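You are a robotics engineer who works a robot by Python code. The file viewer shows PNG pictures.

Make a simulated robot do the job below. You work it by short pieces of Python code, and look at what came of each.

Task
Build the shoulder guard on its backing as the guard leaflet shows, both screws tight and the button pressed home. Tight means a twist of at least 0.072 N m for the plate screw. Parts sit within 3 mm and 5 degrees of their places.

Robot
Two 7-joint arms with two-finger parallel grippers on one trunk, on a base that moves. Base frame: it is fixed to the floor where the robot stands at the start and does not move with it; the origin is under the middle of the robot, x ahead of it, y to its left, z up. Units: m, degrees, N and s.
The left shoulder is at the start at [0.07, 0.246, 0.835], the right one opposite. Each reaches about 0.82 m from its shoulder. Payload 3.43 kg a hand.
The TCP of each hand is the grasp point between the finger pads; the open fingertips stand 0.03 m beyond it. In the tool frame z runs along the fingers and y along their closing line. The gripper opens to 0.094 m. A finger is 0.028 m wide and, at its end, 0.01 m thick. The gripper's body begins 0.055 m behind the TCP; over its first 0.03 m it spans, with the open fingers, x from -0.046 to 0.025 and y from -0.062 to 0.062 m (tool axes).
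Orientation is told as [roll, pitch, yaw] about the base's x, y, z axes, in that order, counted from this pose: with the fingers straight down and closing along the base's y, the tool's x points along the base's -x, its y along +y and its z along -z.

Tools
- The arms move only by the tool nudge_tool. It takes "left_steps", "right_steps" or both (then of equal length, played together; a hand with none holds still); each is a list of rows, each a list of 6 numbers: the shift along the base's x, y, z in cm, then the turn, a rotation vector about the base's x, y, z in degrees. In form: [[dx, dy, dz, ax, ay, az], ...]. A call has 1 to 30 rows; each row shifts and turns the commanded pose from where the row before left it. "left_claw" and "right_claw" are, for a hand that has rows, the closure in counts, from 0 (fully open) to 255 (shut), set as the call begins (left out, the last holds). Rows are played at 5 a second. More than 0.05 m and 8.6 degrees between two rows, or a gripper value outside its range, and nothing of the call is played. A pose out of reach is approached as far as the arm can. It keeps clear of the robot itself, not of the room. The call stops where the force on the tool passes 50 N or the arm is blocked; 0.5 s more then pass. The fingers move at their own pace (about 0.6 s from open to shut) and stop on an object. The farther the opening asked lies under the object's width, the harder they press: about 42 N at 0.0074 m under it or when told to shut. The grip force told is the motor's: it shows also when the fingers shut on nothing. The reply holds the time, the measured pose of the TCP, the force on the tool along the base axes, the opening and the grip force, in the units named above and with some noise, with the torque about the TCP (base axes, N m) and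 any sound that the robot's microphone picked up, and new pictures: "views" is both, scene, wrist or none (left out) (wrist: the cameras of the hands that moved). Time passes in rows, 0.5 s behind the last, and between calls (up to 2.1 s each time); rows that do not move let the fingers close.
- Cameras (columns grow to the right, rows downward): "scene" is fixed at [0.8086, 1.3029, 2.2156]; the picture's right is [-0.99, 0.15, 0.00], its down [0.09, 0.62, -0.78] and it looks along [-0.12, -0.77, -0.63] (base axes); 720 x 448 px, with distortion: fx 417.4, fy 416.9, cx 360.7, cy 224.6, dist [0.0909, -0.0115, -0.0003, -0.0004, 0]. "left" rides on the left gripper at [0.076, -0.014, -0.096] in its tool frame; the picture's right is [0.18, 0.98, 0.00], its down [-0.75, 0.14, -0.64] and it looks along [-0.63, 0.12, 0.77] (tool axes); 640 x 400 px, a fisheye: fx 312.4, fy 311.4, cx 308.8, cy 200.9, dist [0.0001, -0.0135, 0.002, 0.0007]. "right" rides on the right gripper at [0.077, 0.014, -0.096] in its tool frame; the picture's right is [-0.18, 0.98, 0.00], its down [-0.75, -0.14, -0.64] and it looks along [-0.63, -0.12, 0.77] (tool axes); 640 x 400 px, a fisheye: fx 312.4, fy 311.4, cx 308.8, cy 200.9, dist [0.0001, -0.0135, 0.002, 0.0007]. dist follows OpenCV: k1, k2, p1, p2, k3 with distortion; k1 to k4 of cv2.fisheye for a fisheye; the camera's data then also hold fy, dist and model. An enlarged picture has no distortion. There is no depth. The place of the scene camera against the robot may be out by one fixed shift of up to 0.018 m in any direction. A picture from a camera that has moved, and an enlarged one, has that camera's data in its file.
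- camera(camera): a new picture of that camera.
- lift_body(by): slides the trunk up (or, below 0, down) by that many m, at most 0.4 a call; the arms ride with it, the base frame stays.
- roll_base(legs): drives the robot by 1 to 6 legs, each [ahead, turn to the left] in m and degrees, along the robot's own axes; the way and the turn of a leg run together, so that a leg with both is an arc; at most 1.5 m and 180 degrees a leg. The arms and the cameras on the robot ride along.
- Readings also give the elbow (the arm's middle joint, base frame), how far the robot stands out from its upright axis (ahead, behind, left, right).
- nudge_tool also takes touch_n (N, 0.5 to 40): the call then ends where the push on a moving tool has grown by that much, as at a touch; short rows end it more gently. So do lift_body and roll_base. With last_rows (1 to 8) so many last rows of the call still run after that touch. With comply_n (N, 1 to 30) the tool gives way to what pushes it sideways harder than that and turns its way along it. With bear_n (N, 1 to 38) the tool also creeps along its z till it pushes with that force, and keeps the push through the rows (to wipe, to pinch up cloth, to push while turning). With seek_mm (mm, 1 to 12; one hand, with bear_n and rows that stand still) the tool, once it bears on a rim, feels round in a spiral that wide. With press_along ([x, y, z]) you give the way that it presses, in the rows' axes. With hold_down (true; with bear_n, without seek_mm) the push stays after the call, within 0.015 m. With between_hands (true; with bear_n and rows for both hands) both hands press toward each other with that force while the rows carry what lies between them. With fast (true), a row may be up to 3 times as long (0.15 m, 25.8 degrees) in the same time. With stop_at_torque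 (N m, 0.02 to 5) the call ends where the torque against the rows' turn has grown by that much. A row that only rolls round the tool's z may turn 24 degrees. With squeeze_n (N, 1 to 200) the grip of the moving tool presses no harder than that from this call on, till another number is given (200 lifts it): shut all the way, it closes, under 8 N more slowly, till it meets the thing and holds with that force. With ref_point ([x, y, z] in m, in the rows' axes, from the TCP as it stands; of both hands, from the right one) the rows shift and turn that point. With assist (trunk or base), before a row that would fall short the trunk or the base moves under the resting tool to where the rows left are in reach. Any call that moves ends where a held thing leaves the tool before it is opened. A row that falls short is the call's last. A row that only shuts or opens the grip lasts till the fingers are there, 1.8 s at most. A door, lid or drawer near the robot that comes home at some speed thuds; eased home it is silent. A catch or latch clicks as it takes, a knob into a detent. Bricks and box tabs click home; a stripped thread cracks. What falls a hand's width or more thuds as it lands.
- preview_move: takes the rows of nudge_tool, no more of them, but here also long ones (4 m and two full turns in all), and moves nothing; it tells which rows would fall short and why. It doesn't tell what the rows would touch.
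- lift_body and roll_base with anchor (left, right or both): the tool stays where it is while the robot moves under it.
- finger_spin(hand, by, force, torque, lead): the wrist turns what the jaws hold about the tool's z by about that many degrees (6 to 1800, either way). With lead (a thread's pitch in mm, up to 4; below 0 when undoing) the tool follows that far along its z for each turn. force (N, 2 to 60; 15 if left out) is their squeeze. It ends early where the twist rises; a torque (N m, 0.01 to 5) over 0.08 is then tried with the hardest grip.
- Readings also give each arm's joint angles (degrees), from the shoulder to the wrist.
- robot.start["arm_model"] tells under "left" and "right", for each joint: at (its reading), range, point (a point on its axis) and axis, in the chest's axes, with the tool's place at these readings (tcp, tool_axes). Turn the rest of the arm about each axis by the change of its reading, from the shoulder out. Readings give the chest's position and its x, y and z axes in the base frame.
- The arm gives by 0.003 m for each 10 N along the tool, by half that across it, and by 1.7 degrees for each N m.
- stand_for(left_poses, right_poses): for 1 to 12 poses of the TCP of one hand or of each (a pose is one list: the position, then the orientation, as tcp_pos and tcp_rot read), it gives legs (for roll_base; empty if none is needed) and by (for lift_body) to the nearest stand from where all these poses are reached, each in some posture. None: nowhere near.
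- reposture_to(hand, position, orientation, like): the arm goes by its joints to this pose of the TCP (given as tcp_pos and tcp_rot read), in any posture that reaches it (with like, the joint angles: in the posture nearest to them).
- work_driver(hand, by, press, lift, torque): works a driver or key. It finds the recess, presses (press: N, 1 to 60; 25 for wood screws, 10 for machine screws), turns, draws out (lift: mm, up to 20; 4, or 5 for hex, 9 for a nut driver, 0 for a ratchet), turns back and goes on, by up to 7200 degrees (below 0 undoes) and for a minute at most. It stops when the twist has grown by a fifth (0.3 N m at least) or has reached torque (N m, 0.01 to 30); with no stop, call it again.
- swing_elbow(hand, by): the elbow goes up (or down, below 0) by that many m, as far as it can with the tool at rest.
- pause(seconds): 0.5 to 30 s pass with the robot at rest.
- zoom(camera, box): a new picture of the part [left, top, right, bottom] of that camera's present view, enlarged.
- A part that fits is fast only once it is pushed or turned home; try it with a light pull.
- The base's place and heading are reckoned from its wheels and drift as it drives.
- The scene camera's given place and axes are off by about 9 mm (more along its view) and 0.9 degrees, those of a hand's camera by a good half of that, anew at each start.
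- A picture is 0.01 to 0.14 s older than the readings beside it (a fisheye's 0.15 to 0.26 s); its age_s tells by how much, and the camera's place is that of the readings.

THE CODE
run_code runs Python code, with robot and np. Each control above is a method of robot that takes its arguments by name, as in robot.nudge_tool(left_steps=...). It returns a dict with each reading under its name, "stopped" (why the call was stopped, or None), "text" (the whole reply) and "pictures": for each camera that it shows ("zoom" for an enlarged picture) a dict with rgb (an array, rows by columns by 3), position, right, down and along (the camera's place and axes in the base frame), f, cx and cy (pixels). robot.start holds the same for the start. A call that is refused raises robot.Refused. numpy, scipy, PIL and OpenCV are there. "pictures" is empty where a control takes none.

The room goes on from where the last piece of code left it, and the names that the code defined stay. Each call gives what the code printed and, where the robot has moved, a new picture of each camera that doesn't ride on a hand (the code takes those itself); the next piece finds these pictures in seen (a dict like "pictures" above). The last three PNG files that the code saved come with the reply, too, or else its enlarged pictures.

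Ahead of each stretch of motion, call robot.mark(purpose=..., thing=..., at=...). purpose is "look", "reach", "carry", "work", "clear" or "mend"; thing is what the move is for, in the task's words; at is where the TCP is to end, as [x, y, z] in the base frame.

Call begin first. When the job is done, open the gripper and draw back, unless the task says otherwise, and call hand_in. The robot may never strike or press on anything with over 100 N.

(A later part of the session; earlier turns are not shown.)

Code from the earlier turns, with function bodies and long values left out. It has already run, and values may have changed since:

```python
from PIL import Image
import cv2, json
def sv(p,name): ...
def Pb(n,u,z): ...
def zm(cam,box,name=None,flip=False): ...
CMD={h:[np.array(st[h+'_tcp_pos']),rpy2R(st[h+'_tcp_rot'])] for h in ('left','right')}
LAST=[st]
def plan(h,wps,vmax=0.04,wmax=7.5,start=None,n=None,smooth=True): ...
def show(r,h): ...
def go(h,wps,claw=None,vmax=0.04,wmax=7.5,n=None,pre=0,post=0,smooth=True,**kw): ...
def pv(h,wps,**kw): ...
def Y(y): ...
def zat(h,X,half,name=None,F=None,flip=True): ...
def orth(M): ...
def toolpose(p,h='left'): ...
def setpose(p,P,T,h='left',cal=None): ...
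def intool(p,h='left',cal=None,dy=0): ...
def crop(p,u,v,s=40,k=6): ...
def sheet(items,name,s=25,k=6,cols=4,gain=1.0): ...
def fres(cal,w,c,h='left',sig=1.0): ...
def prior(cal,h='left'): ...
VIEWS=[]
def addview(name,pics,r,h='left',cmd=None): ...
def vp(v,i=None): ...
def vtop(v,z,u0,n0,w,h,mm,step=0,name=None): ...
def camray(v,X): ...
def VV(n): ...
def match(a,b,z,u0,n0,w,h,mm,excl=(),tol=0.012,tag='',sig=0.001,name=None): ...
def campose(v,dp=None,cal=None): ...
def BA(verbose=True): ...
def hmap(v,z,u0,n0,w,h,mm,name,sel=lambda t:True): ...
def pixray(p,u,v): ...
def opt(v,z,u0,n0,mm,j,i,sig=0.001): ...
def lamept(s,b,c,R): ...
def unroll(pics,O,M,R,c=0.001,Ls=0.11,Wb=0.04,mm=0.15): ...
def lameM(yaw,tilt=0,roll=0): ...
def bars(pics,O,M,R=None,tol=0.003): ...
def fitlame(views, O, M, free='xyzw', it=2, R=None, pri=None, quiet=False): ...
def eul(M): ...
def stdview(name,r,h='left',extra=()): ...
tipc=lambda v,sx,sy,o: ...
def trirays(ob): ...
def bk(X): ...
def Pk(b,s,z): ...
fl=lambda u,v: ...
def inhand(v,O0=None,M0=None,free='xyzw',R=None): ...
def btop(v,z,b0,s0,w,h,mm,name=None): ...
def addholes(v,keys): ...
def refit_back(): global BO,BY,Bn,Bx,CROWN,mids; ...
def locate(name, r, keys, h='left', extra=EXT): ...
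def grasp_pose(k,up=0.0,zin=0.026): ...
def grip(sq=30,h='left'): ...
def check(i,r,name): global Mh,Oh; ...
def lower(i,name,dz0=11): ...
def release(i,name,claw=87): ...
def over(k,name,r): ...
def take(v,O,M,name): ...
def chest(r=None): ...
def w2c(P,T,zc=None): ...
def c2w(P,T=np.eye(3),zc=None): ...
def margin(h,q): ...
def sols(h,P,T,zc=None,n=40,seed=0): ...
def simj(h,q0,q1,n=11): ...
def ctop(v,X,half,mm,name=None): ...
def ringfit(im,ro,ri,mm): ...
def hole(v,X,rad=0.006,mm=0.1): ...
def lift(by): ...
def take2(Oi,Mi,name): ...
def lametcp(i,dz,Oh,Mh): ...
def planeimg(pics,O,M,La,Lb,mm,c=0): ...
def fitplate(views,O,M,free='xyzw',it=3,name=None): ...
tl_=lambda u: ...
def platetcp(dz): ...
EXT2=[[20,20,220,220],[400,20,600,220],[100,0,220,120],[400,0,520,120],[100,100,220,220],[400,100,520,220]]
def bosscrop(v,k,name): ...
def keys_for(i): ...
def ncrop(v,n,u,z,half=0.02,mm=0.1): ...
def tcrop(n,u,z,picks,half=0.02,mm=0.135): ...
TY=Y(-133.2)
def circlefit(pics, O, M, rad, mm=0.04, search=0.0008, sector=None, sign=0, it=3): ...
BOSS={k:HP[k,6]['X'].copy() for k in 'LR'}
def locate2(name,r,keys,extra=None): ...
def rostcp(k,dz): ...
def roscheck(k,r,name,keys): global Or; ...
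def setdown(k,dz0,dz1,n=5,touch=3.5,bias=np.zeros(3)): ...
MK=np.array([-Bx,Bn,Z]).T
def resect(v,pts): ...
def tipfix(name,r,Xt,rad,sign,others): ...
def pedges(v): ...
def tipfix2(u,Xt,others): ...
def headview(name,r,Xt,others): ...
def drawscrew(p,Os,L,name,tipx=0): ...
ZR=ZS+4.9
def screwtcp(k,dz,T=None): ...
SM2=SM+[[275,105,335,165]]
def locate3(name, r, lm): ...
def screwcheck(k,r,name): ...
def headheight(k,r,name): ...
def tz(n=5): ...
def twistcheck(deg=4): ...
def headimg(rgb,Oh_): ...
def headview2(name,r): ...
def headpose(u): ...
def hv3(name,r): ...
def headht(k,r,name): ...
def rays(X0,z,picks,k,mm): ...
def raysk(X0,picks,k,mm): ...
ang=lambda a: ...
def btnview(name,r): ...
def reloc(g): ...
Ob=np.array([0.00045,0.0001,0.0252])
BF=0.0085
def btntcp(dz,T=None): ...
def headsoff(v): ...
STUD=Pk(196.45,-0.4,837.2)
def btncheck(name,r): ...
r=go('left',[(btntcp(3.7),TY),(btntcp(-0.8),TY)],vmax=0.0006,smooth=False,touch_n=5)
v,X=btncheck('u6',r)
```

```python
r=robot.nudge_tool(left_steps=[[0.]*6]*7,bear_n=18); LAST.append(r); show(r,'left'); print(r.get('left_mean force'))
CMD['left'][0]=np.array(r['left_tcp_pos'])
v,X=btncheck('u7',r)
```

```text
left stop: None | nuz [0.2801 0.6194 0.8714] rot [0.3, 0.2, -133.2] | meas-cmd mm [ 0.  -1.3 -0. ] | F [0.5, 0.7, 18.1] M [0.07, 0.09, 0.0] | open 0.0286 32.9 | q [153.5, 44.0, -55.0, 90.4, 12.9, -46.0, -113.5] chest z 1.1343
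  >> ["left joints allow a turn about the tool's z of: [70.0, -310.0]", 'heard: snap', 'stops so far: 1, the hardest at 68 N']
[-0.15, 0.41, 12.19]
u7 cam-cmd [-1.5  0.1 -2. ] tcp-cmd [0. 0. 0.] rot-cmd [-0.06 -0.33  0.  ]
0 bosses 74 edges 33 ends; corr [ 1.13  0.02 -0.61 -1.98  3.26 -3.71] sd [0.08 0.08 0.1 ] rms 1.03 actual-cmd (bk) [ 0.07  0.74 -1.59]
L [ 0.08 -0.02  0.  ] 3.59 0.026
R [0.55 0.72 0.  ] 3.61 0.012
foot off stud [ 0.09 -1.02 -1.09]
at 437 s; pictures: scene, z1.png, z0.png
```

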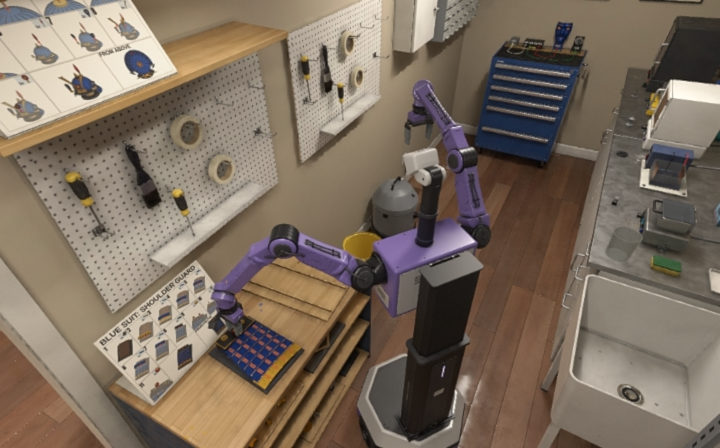

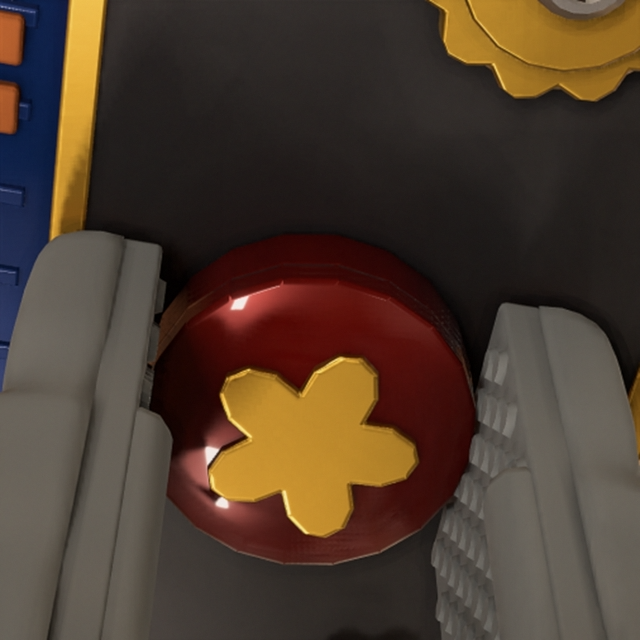

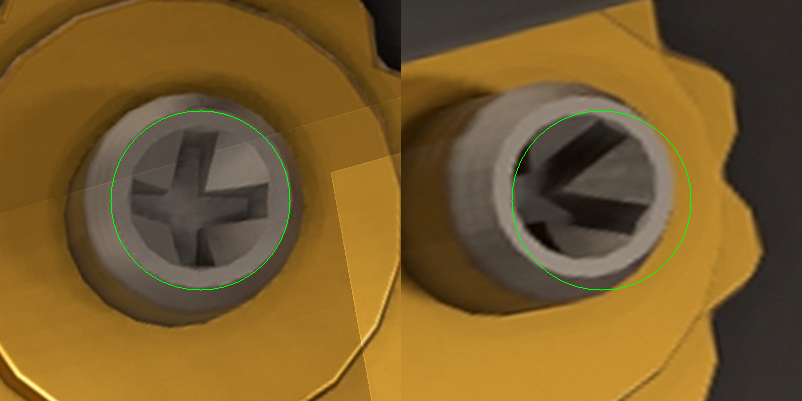

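```python
r=robot.pause(seconds=0.5); show(r,'left'); print(r['left_mean force'])
```

```text
left stop: None | nuz [0.2801 0.6194 0.8714] rot [0.3, 0.2, -133.2] | meas-cmd mm [-0.2 -0.7  1.6] | F [1.1, 1.9, 18.5] M [0.1, 0.1, 0.03] | open 0.0286 33.1 | q [153.5, 43.9, -55.0, 90.4, 12.9, -46.0, -113.5] chest z 1.1343
  >> ['stops so far: 1, the hardest at 68 N']
[-0.56, 1.16, 18.21]
at 437 s; pictures: scene
```

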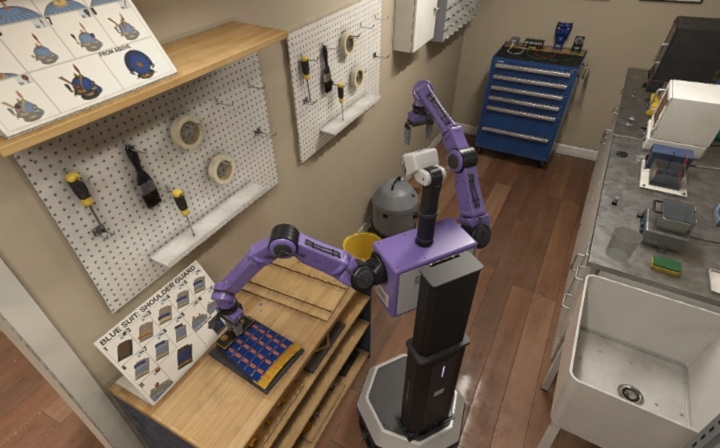

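```python
r=robot.nudge_tool(left_steps=[[0,0,0.05,0,0,0]]*3+[[0.]*6]*3); LAST.append(r); show(r,'left'); print(r['left_mean force'])
```

```text
left stop: None | nuz [0.2801 0.6194 0.8714] rot [0.2, 0.2, -133.2] | meas-cmd mm [-0.1 -0.7  1.6] | F [-1.1, 0.5, 12.8] M [0.09, 0.08, 0.0] | open 0.0286 33.2 | q [153.7, 43.9, -55.1, 90.6, 12.8, -46.0, -113.5] chest z 1.1338
  >> ["left joints allow a turn about the tool's z of: [70.0, -310.0]", 'stops so far: 1, the hardest at 68 N']
[-0.27, 1.04, 14.11]
at 439 s; pictures: scene
```

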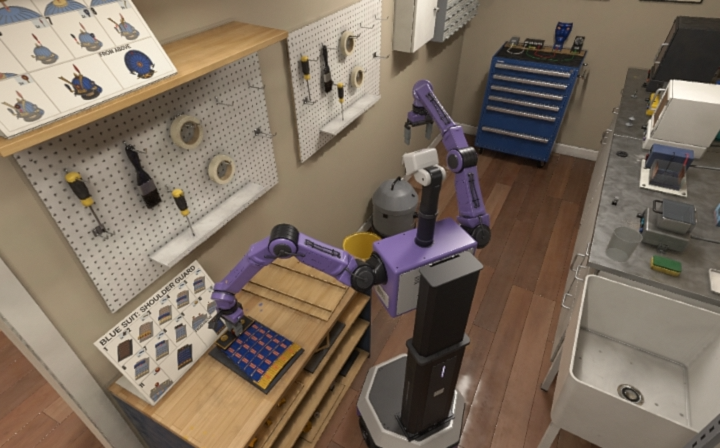

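```python
r=robot.nudge_tool(left_steps=[[0,0,0.11,0,0,0]]*4+[[0,0,0.035,0,0,0]]*2+[[0.]*6]*4); LAST.append(r); show(r,'left'); print(r['left_mean force'])
CMD['left'][0]=np.array(r['left_tcp_pos'])
v,X=btncheck('u8',r)
```

```text
left stop: None | nuz [0.2802 0.6196 0.8714] rot [0.2, 0.0, -133.2] | meas-cmd mm [-0.1 -0.5  1.6] | F [-1.2, -2.6, 4.2] M [0.01, -0.03, 0.03] | open 0.0286 32.9 | q [154.1, 43.7, -55.4, 90.9, 12.9, -46.1, -113.6] chest z 1.1335
  >> ["left joints allow a turn about the tool's z of: [70.0, -310.0]", 'stops so far: 1, the hardest at 68 N']
[-1.13, -1.92, 3.75]
u8 cam-cmd [ 0.4  0.9 -1.1] tcp-cmd [0. 0. 0.] rot-cmd [-0.19 -0.14  0.03]
0 bosses 74 edges 33 ends; corr [ 0.02  0.23 -1.05 -1.99  2.32 -4.37] sd [0.08 0.08 0.1 ] rms 1.03 actual-cmd (bk) [-0.    0.64 -1.61]
L [ 0.08 -0.05  0.  ] 3.6 0.02
R [0.47 0.63 0.  ] 3.6 0.032
foot off stud [ 0.09 -1.02 -1.11]
at 441 s; pictures: scene, z1.png, z0.png
```

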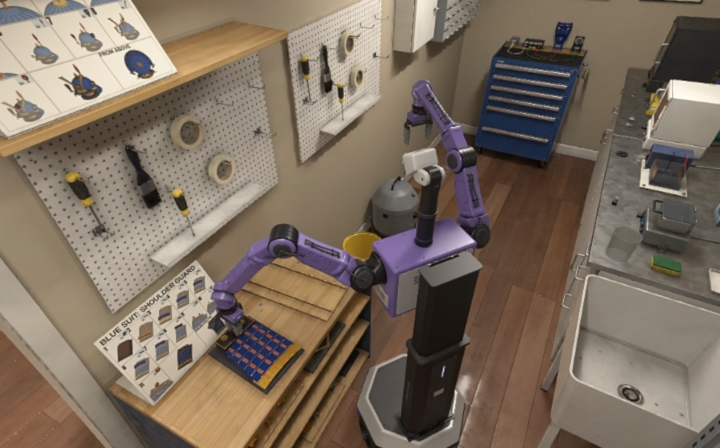

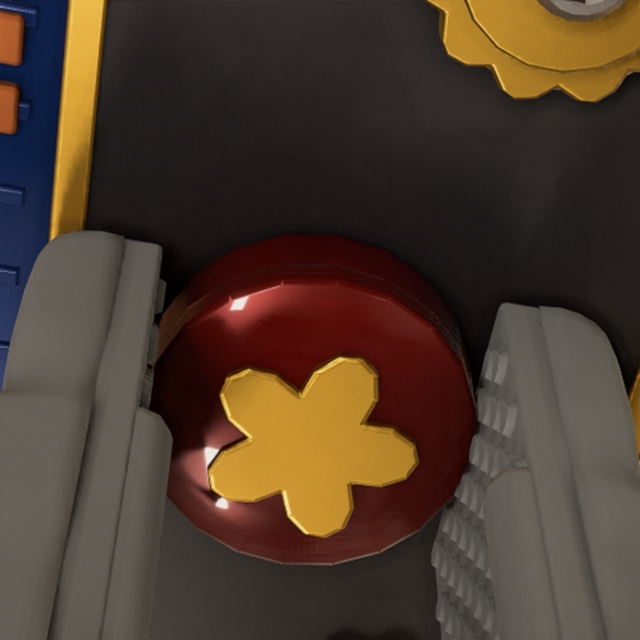

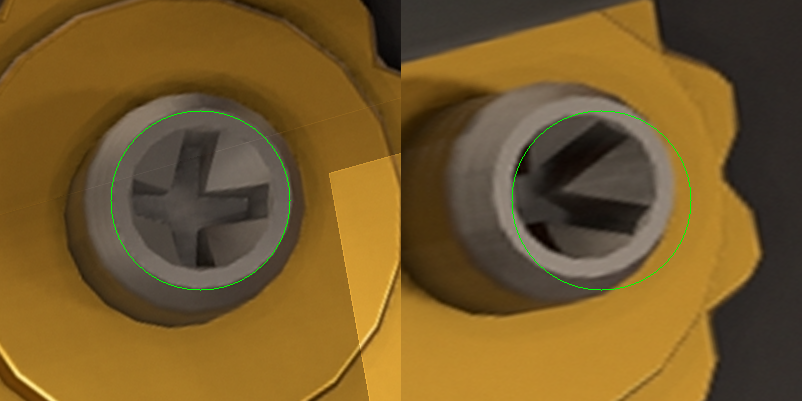

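```python
r=robot.nudge_tool(left_steps=[[0,0,0.05,0,0,0]]*6+[[0.]*6]*4,touch_n=7); LAST.append(r); show(r,'left'); print(r.get('left_mean force'))
CMD['left'][0]=np.array(r['left_tcp_pos'])
v,X=btncheck('u9',r)
```

```text
left stop: None | nuz [0.2802 0.6196 0.8714] rot [0.1, -0.1, -133.2] | meas-cmd mm [ 0.  -0.6  1.6] | F [-2.3, 0.6, -5.1] M [0.01, -0.06, 0.03] | open 0.0286 33.5 | q [154.2, 43.5, -55.5, 91.0, 12.9, -46.2, -113.5] chest z 1.1338
  >> ["left joints allow a turn about the tool's z of: [70.0, -310.0]", 'stops so far: 1, the hardest at 68 N']
[-1.53, -0.58, -4.59]
u9 cam-cmd [ 0.7  1.2 -0.9] tcp-cmd [0. 0. 0.] rot-cmd [-0.13  0.04  0.01]
0 bosses 74 edges 33 ends; corr [-0.22  0.15 -1.14 -2.12  2.32 -3.81] sd [0.08 0.08 0.1 ] rms 1.11 actual-cmd (bk) [ 0.04  0.61 -1.59]
L [ 0.11 -0.03  0.  ] 3.62 0.023
R [0.54 0.69 0.  ] 3.61 0.013
foot off stud [ 0.1  -1.04 -1.09]
at 443 s; pictures: scene, z1.png, z0.png
```

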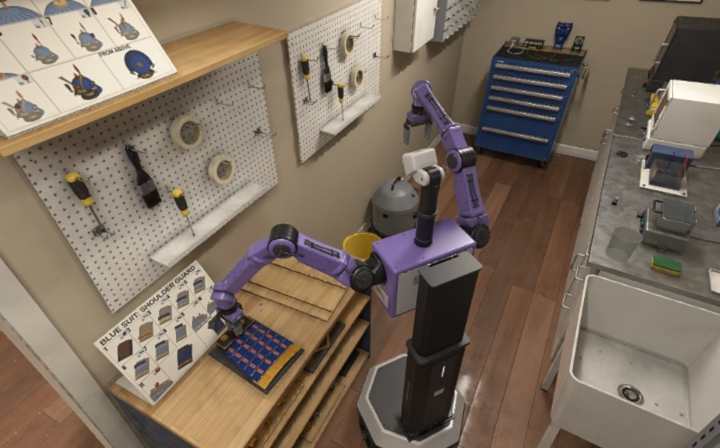

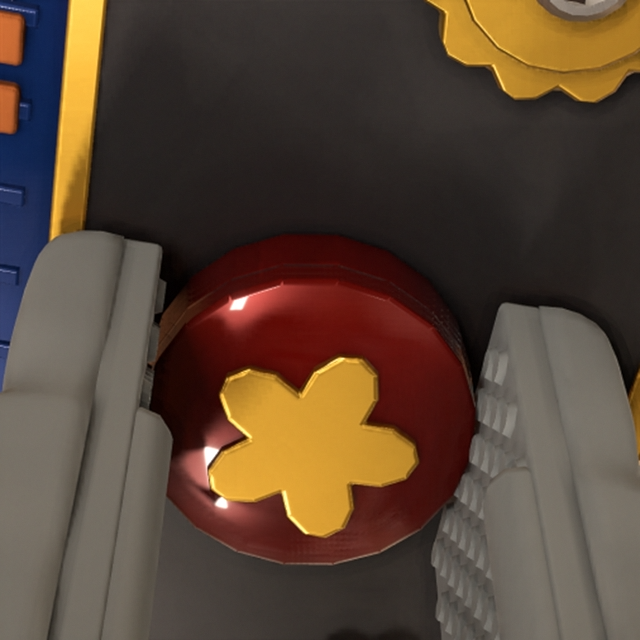

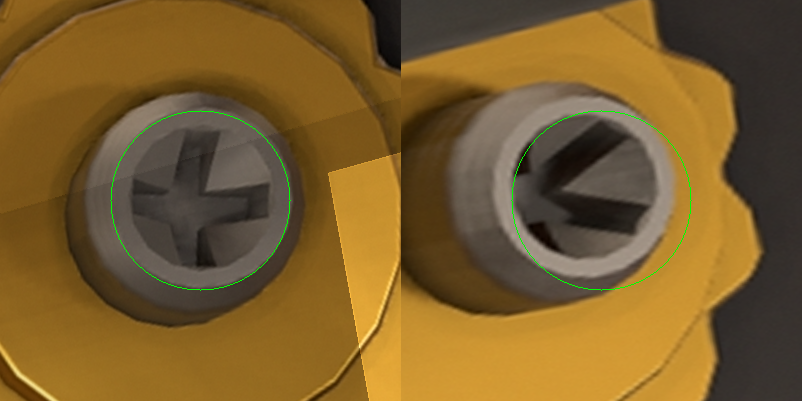

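```python
P0=np.array(r['left_tcp_pos'])+[0,0,0.0015]; CMD['left']=[P0,TY]
Pe=Pb(0.175,0.655,1.03)
print(pv('left',[(P0+[0,0,0.03],TY),(Pb(0.25,0.63,0.96),TY),(Pe,TY)]))
robot.mark(purpose='clear',thing='button',at=[float(x) for x in Pe])
r=go('left',[(P0+[0,0,0.03],TY)],claw=148,pre=2,n=3,smooth=False)
if r['stopped'] is None:
    r=go('left',[(Pb(0.25,0.63,0.96),TY),(Pe,TY)],claw=0,vmax=0.03,post=3)
vf=stdview('fin',r,extra=[[150,0,310,130],[290,0,450,130],[130,90,290,230],[270,90,450,230],[380,0,520,130],[380,90,520,230]]); VIEWS.pop()
sv(vf['pics'][0],'z0.png')
zm('scene',[195,300,325,400],'z1.png')
Image.fromarray(btop(vf,835,250,130,900,900,0.3)).save('z2.png')
```

```text
every row is in reach
left stop: None | nuz [0.2818 0.6218 0.9025] rot [0.1, -0.2, -133.1] | meas-cmd mm [ 1.6  2.2 -0.4] | F [0.1, 0.1, 0.6] M [0.03, 0.01, 0.04] | open 0.0396 0.1 | q [157.3, 40.3, -57.5, 91.5, 13.9, -50.3, -112.3] chest z 1.1338
  >> ["left joints allow a turn about the tool's z of: [70.0, -310.0]", 'stops so far: 1, the hardest at 68 N']
left stop: None | nuz [0.1745 0.6572 1.0321] rot [0.1, -0.2, -133.1] | meas-cmd mm [-0.5  2.2  2.1] | F [-0.9, 0.0, -0.1] M [0.02, -0.01, -0.01] | open 0.094 0.1 | q [156.6, 15.2, -82.3, 107.6, 44.1, -66.9, -137.7] chest z 1.1335
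  >> ["left joints allow a turn about the tool's z of: [40.0, -320.0]", 'stops so far: 1, the hardest at 68 N']
fin cam-cmd [1.6 0.1 0.5] tcp-cmd [-0.5  2.2  2.1] rot-cmd [-0.22  0.05  0.08]
at 448 s; pictures: scene, z0.png, z1.png, z2.png
```

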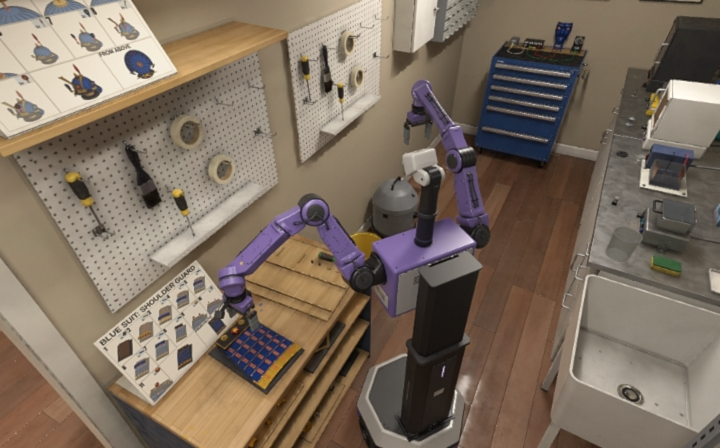

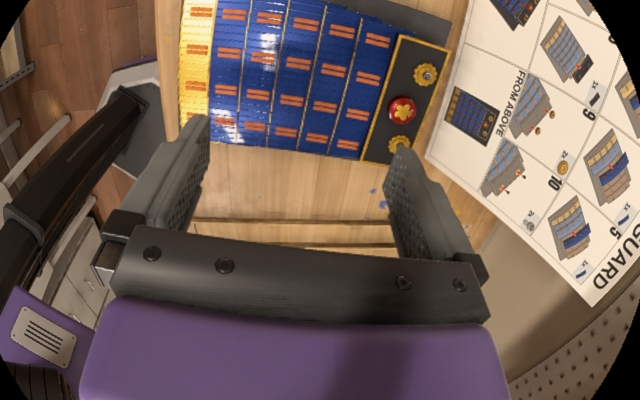

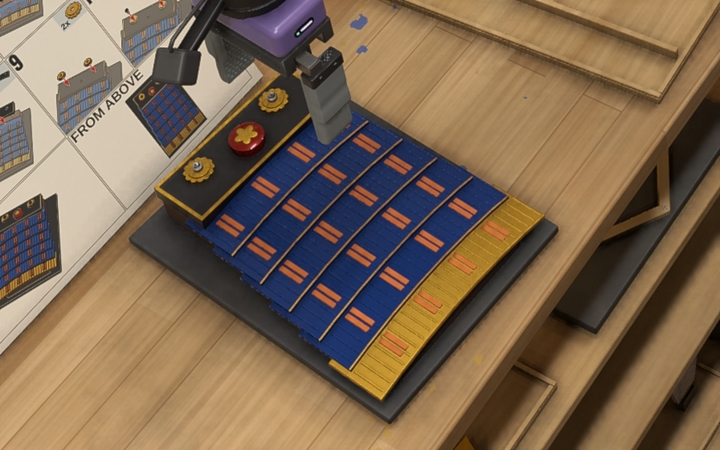

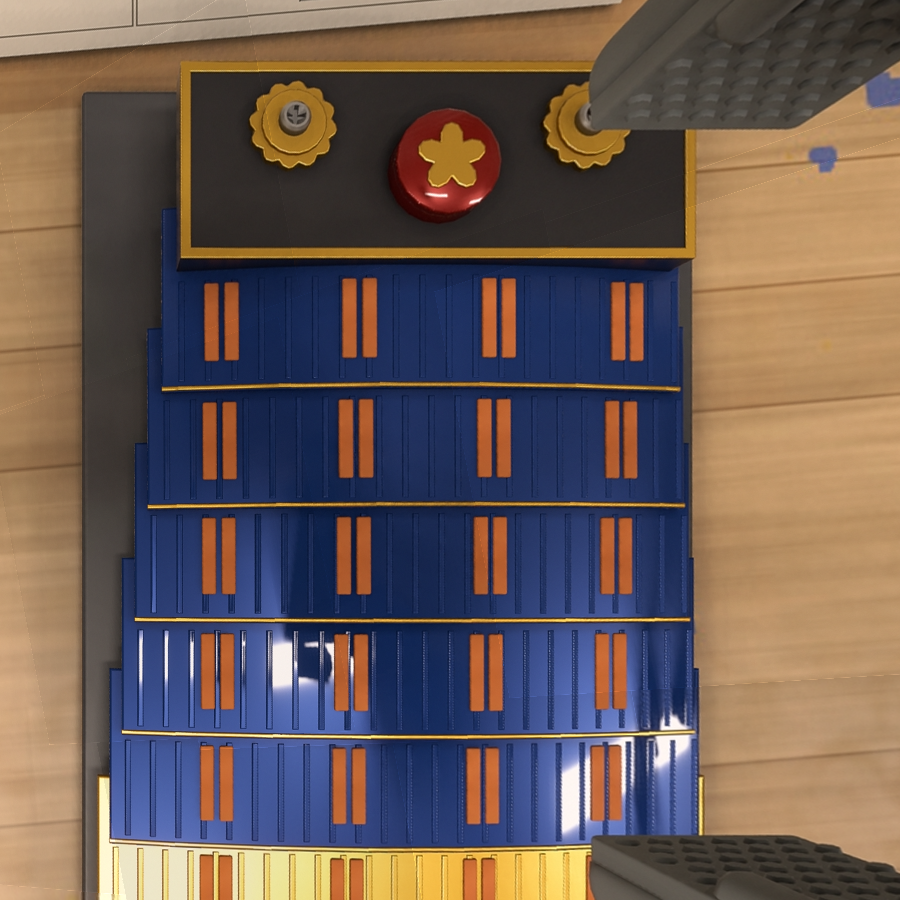

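```python
p=zm('left',[440,80,510,150]); Image.fromarray(np.rot90(p['rgb'],1)).save('z0.png')
zm('scene',[90,255,250,410],'z1.png')
zm('scene',[225,225,375,335],'z2.png')
```

```text
at 448 s; pictures: z0.png, z1.png, z2.png
```

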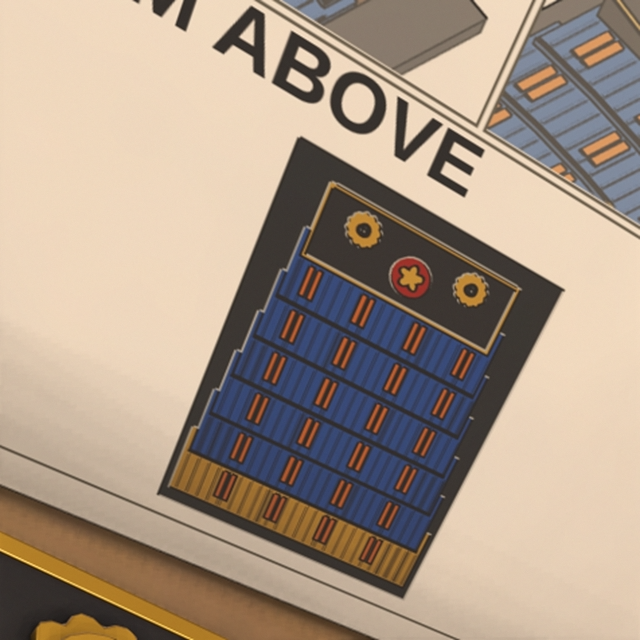

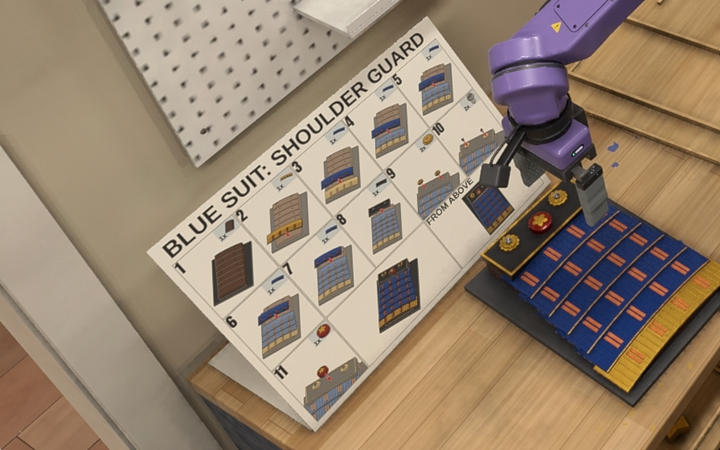

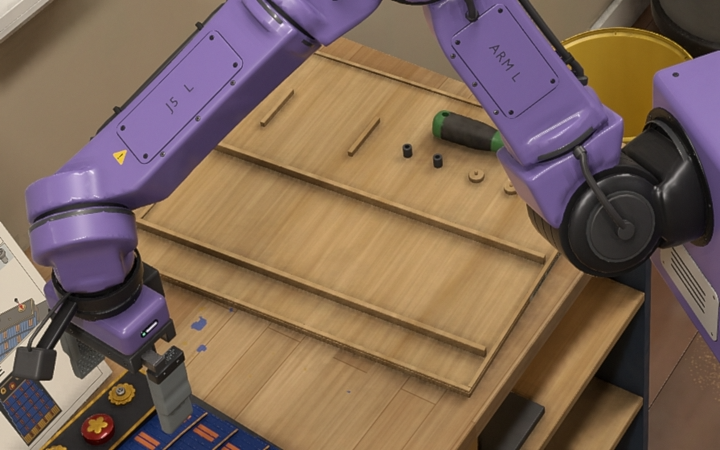

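Request:
hand_in()

```text
Handed in.
```

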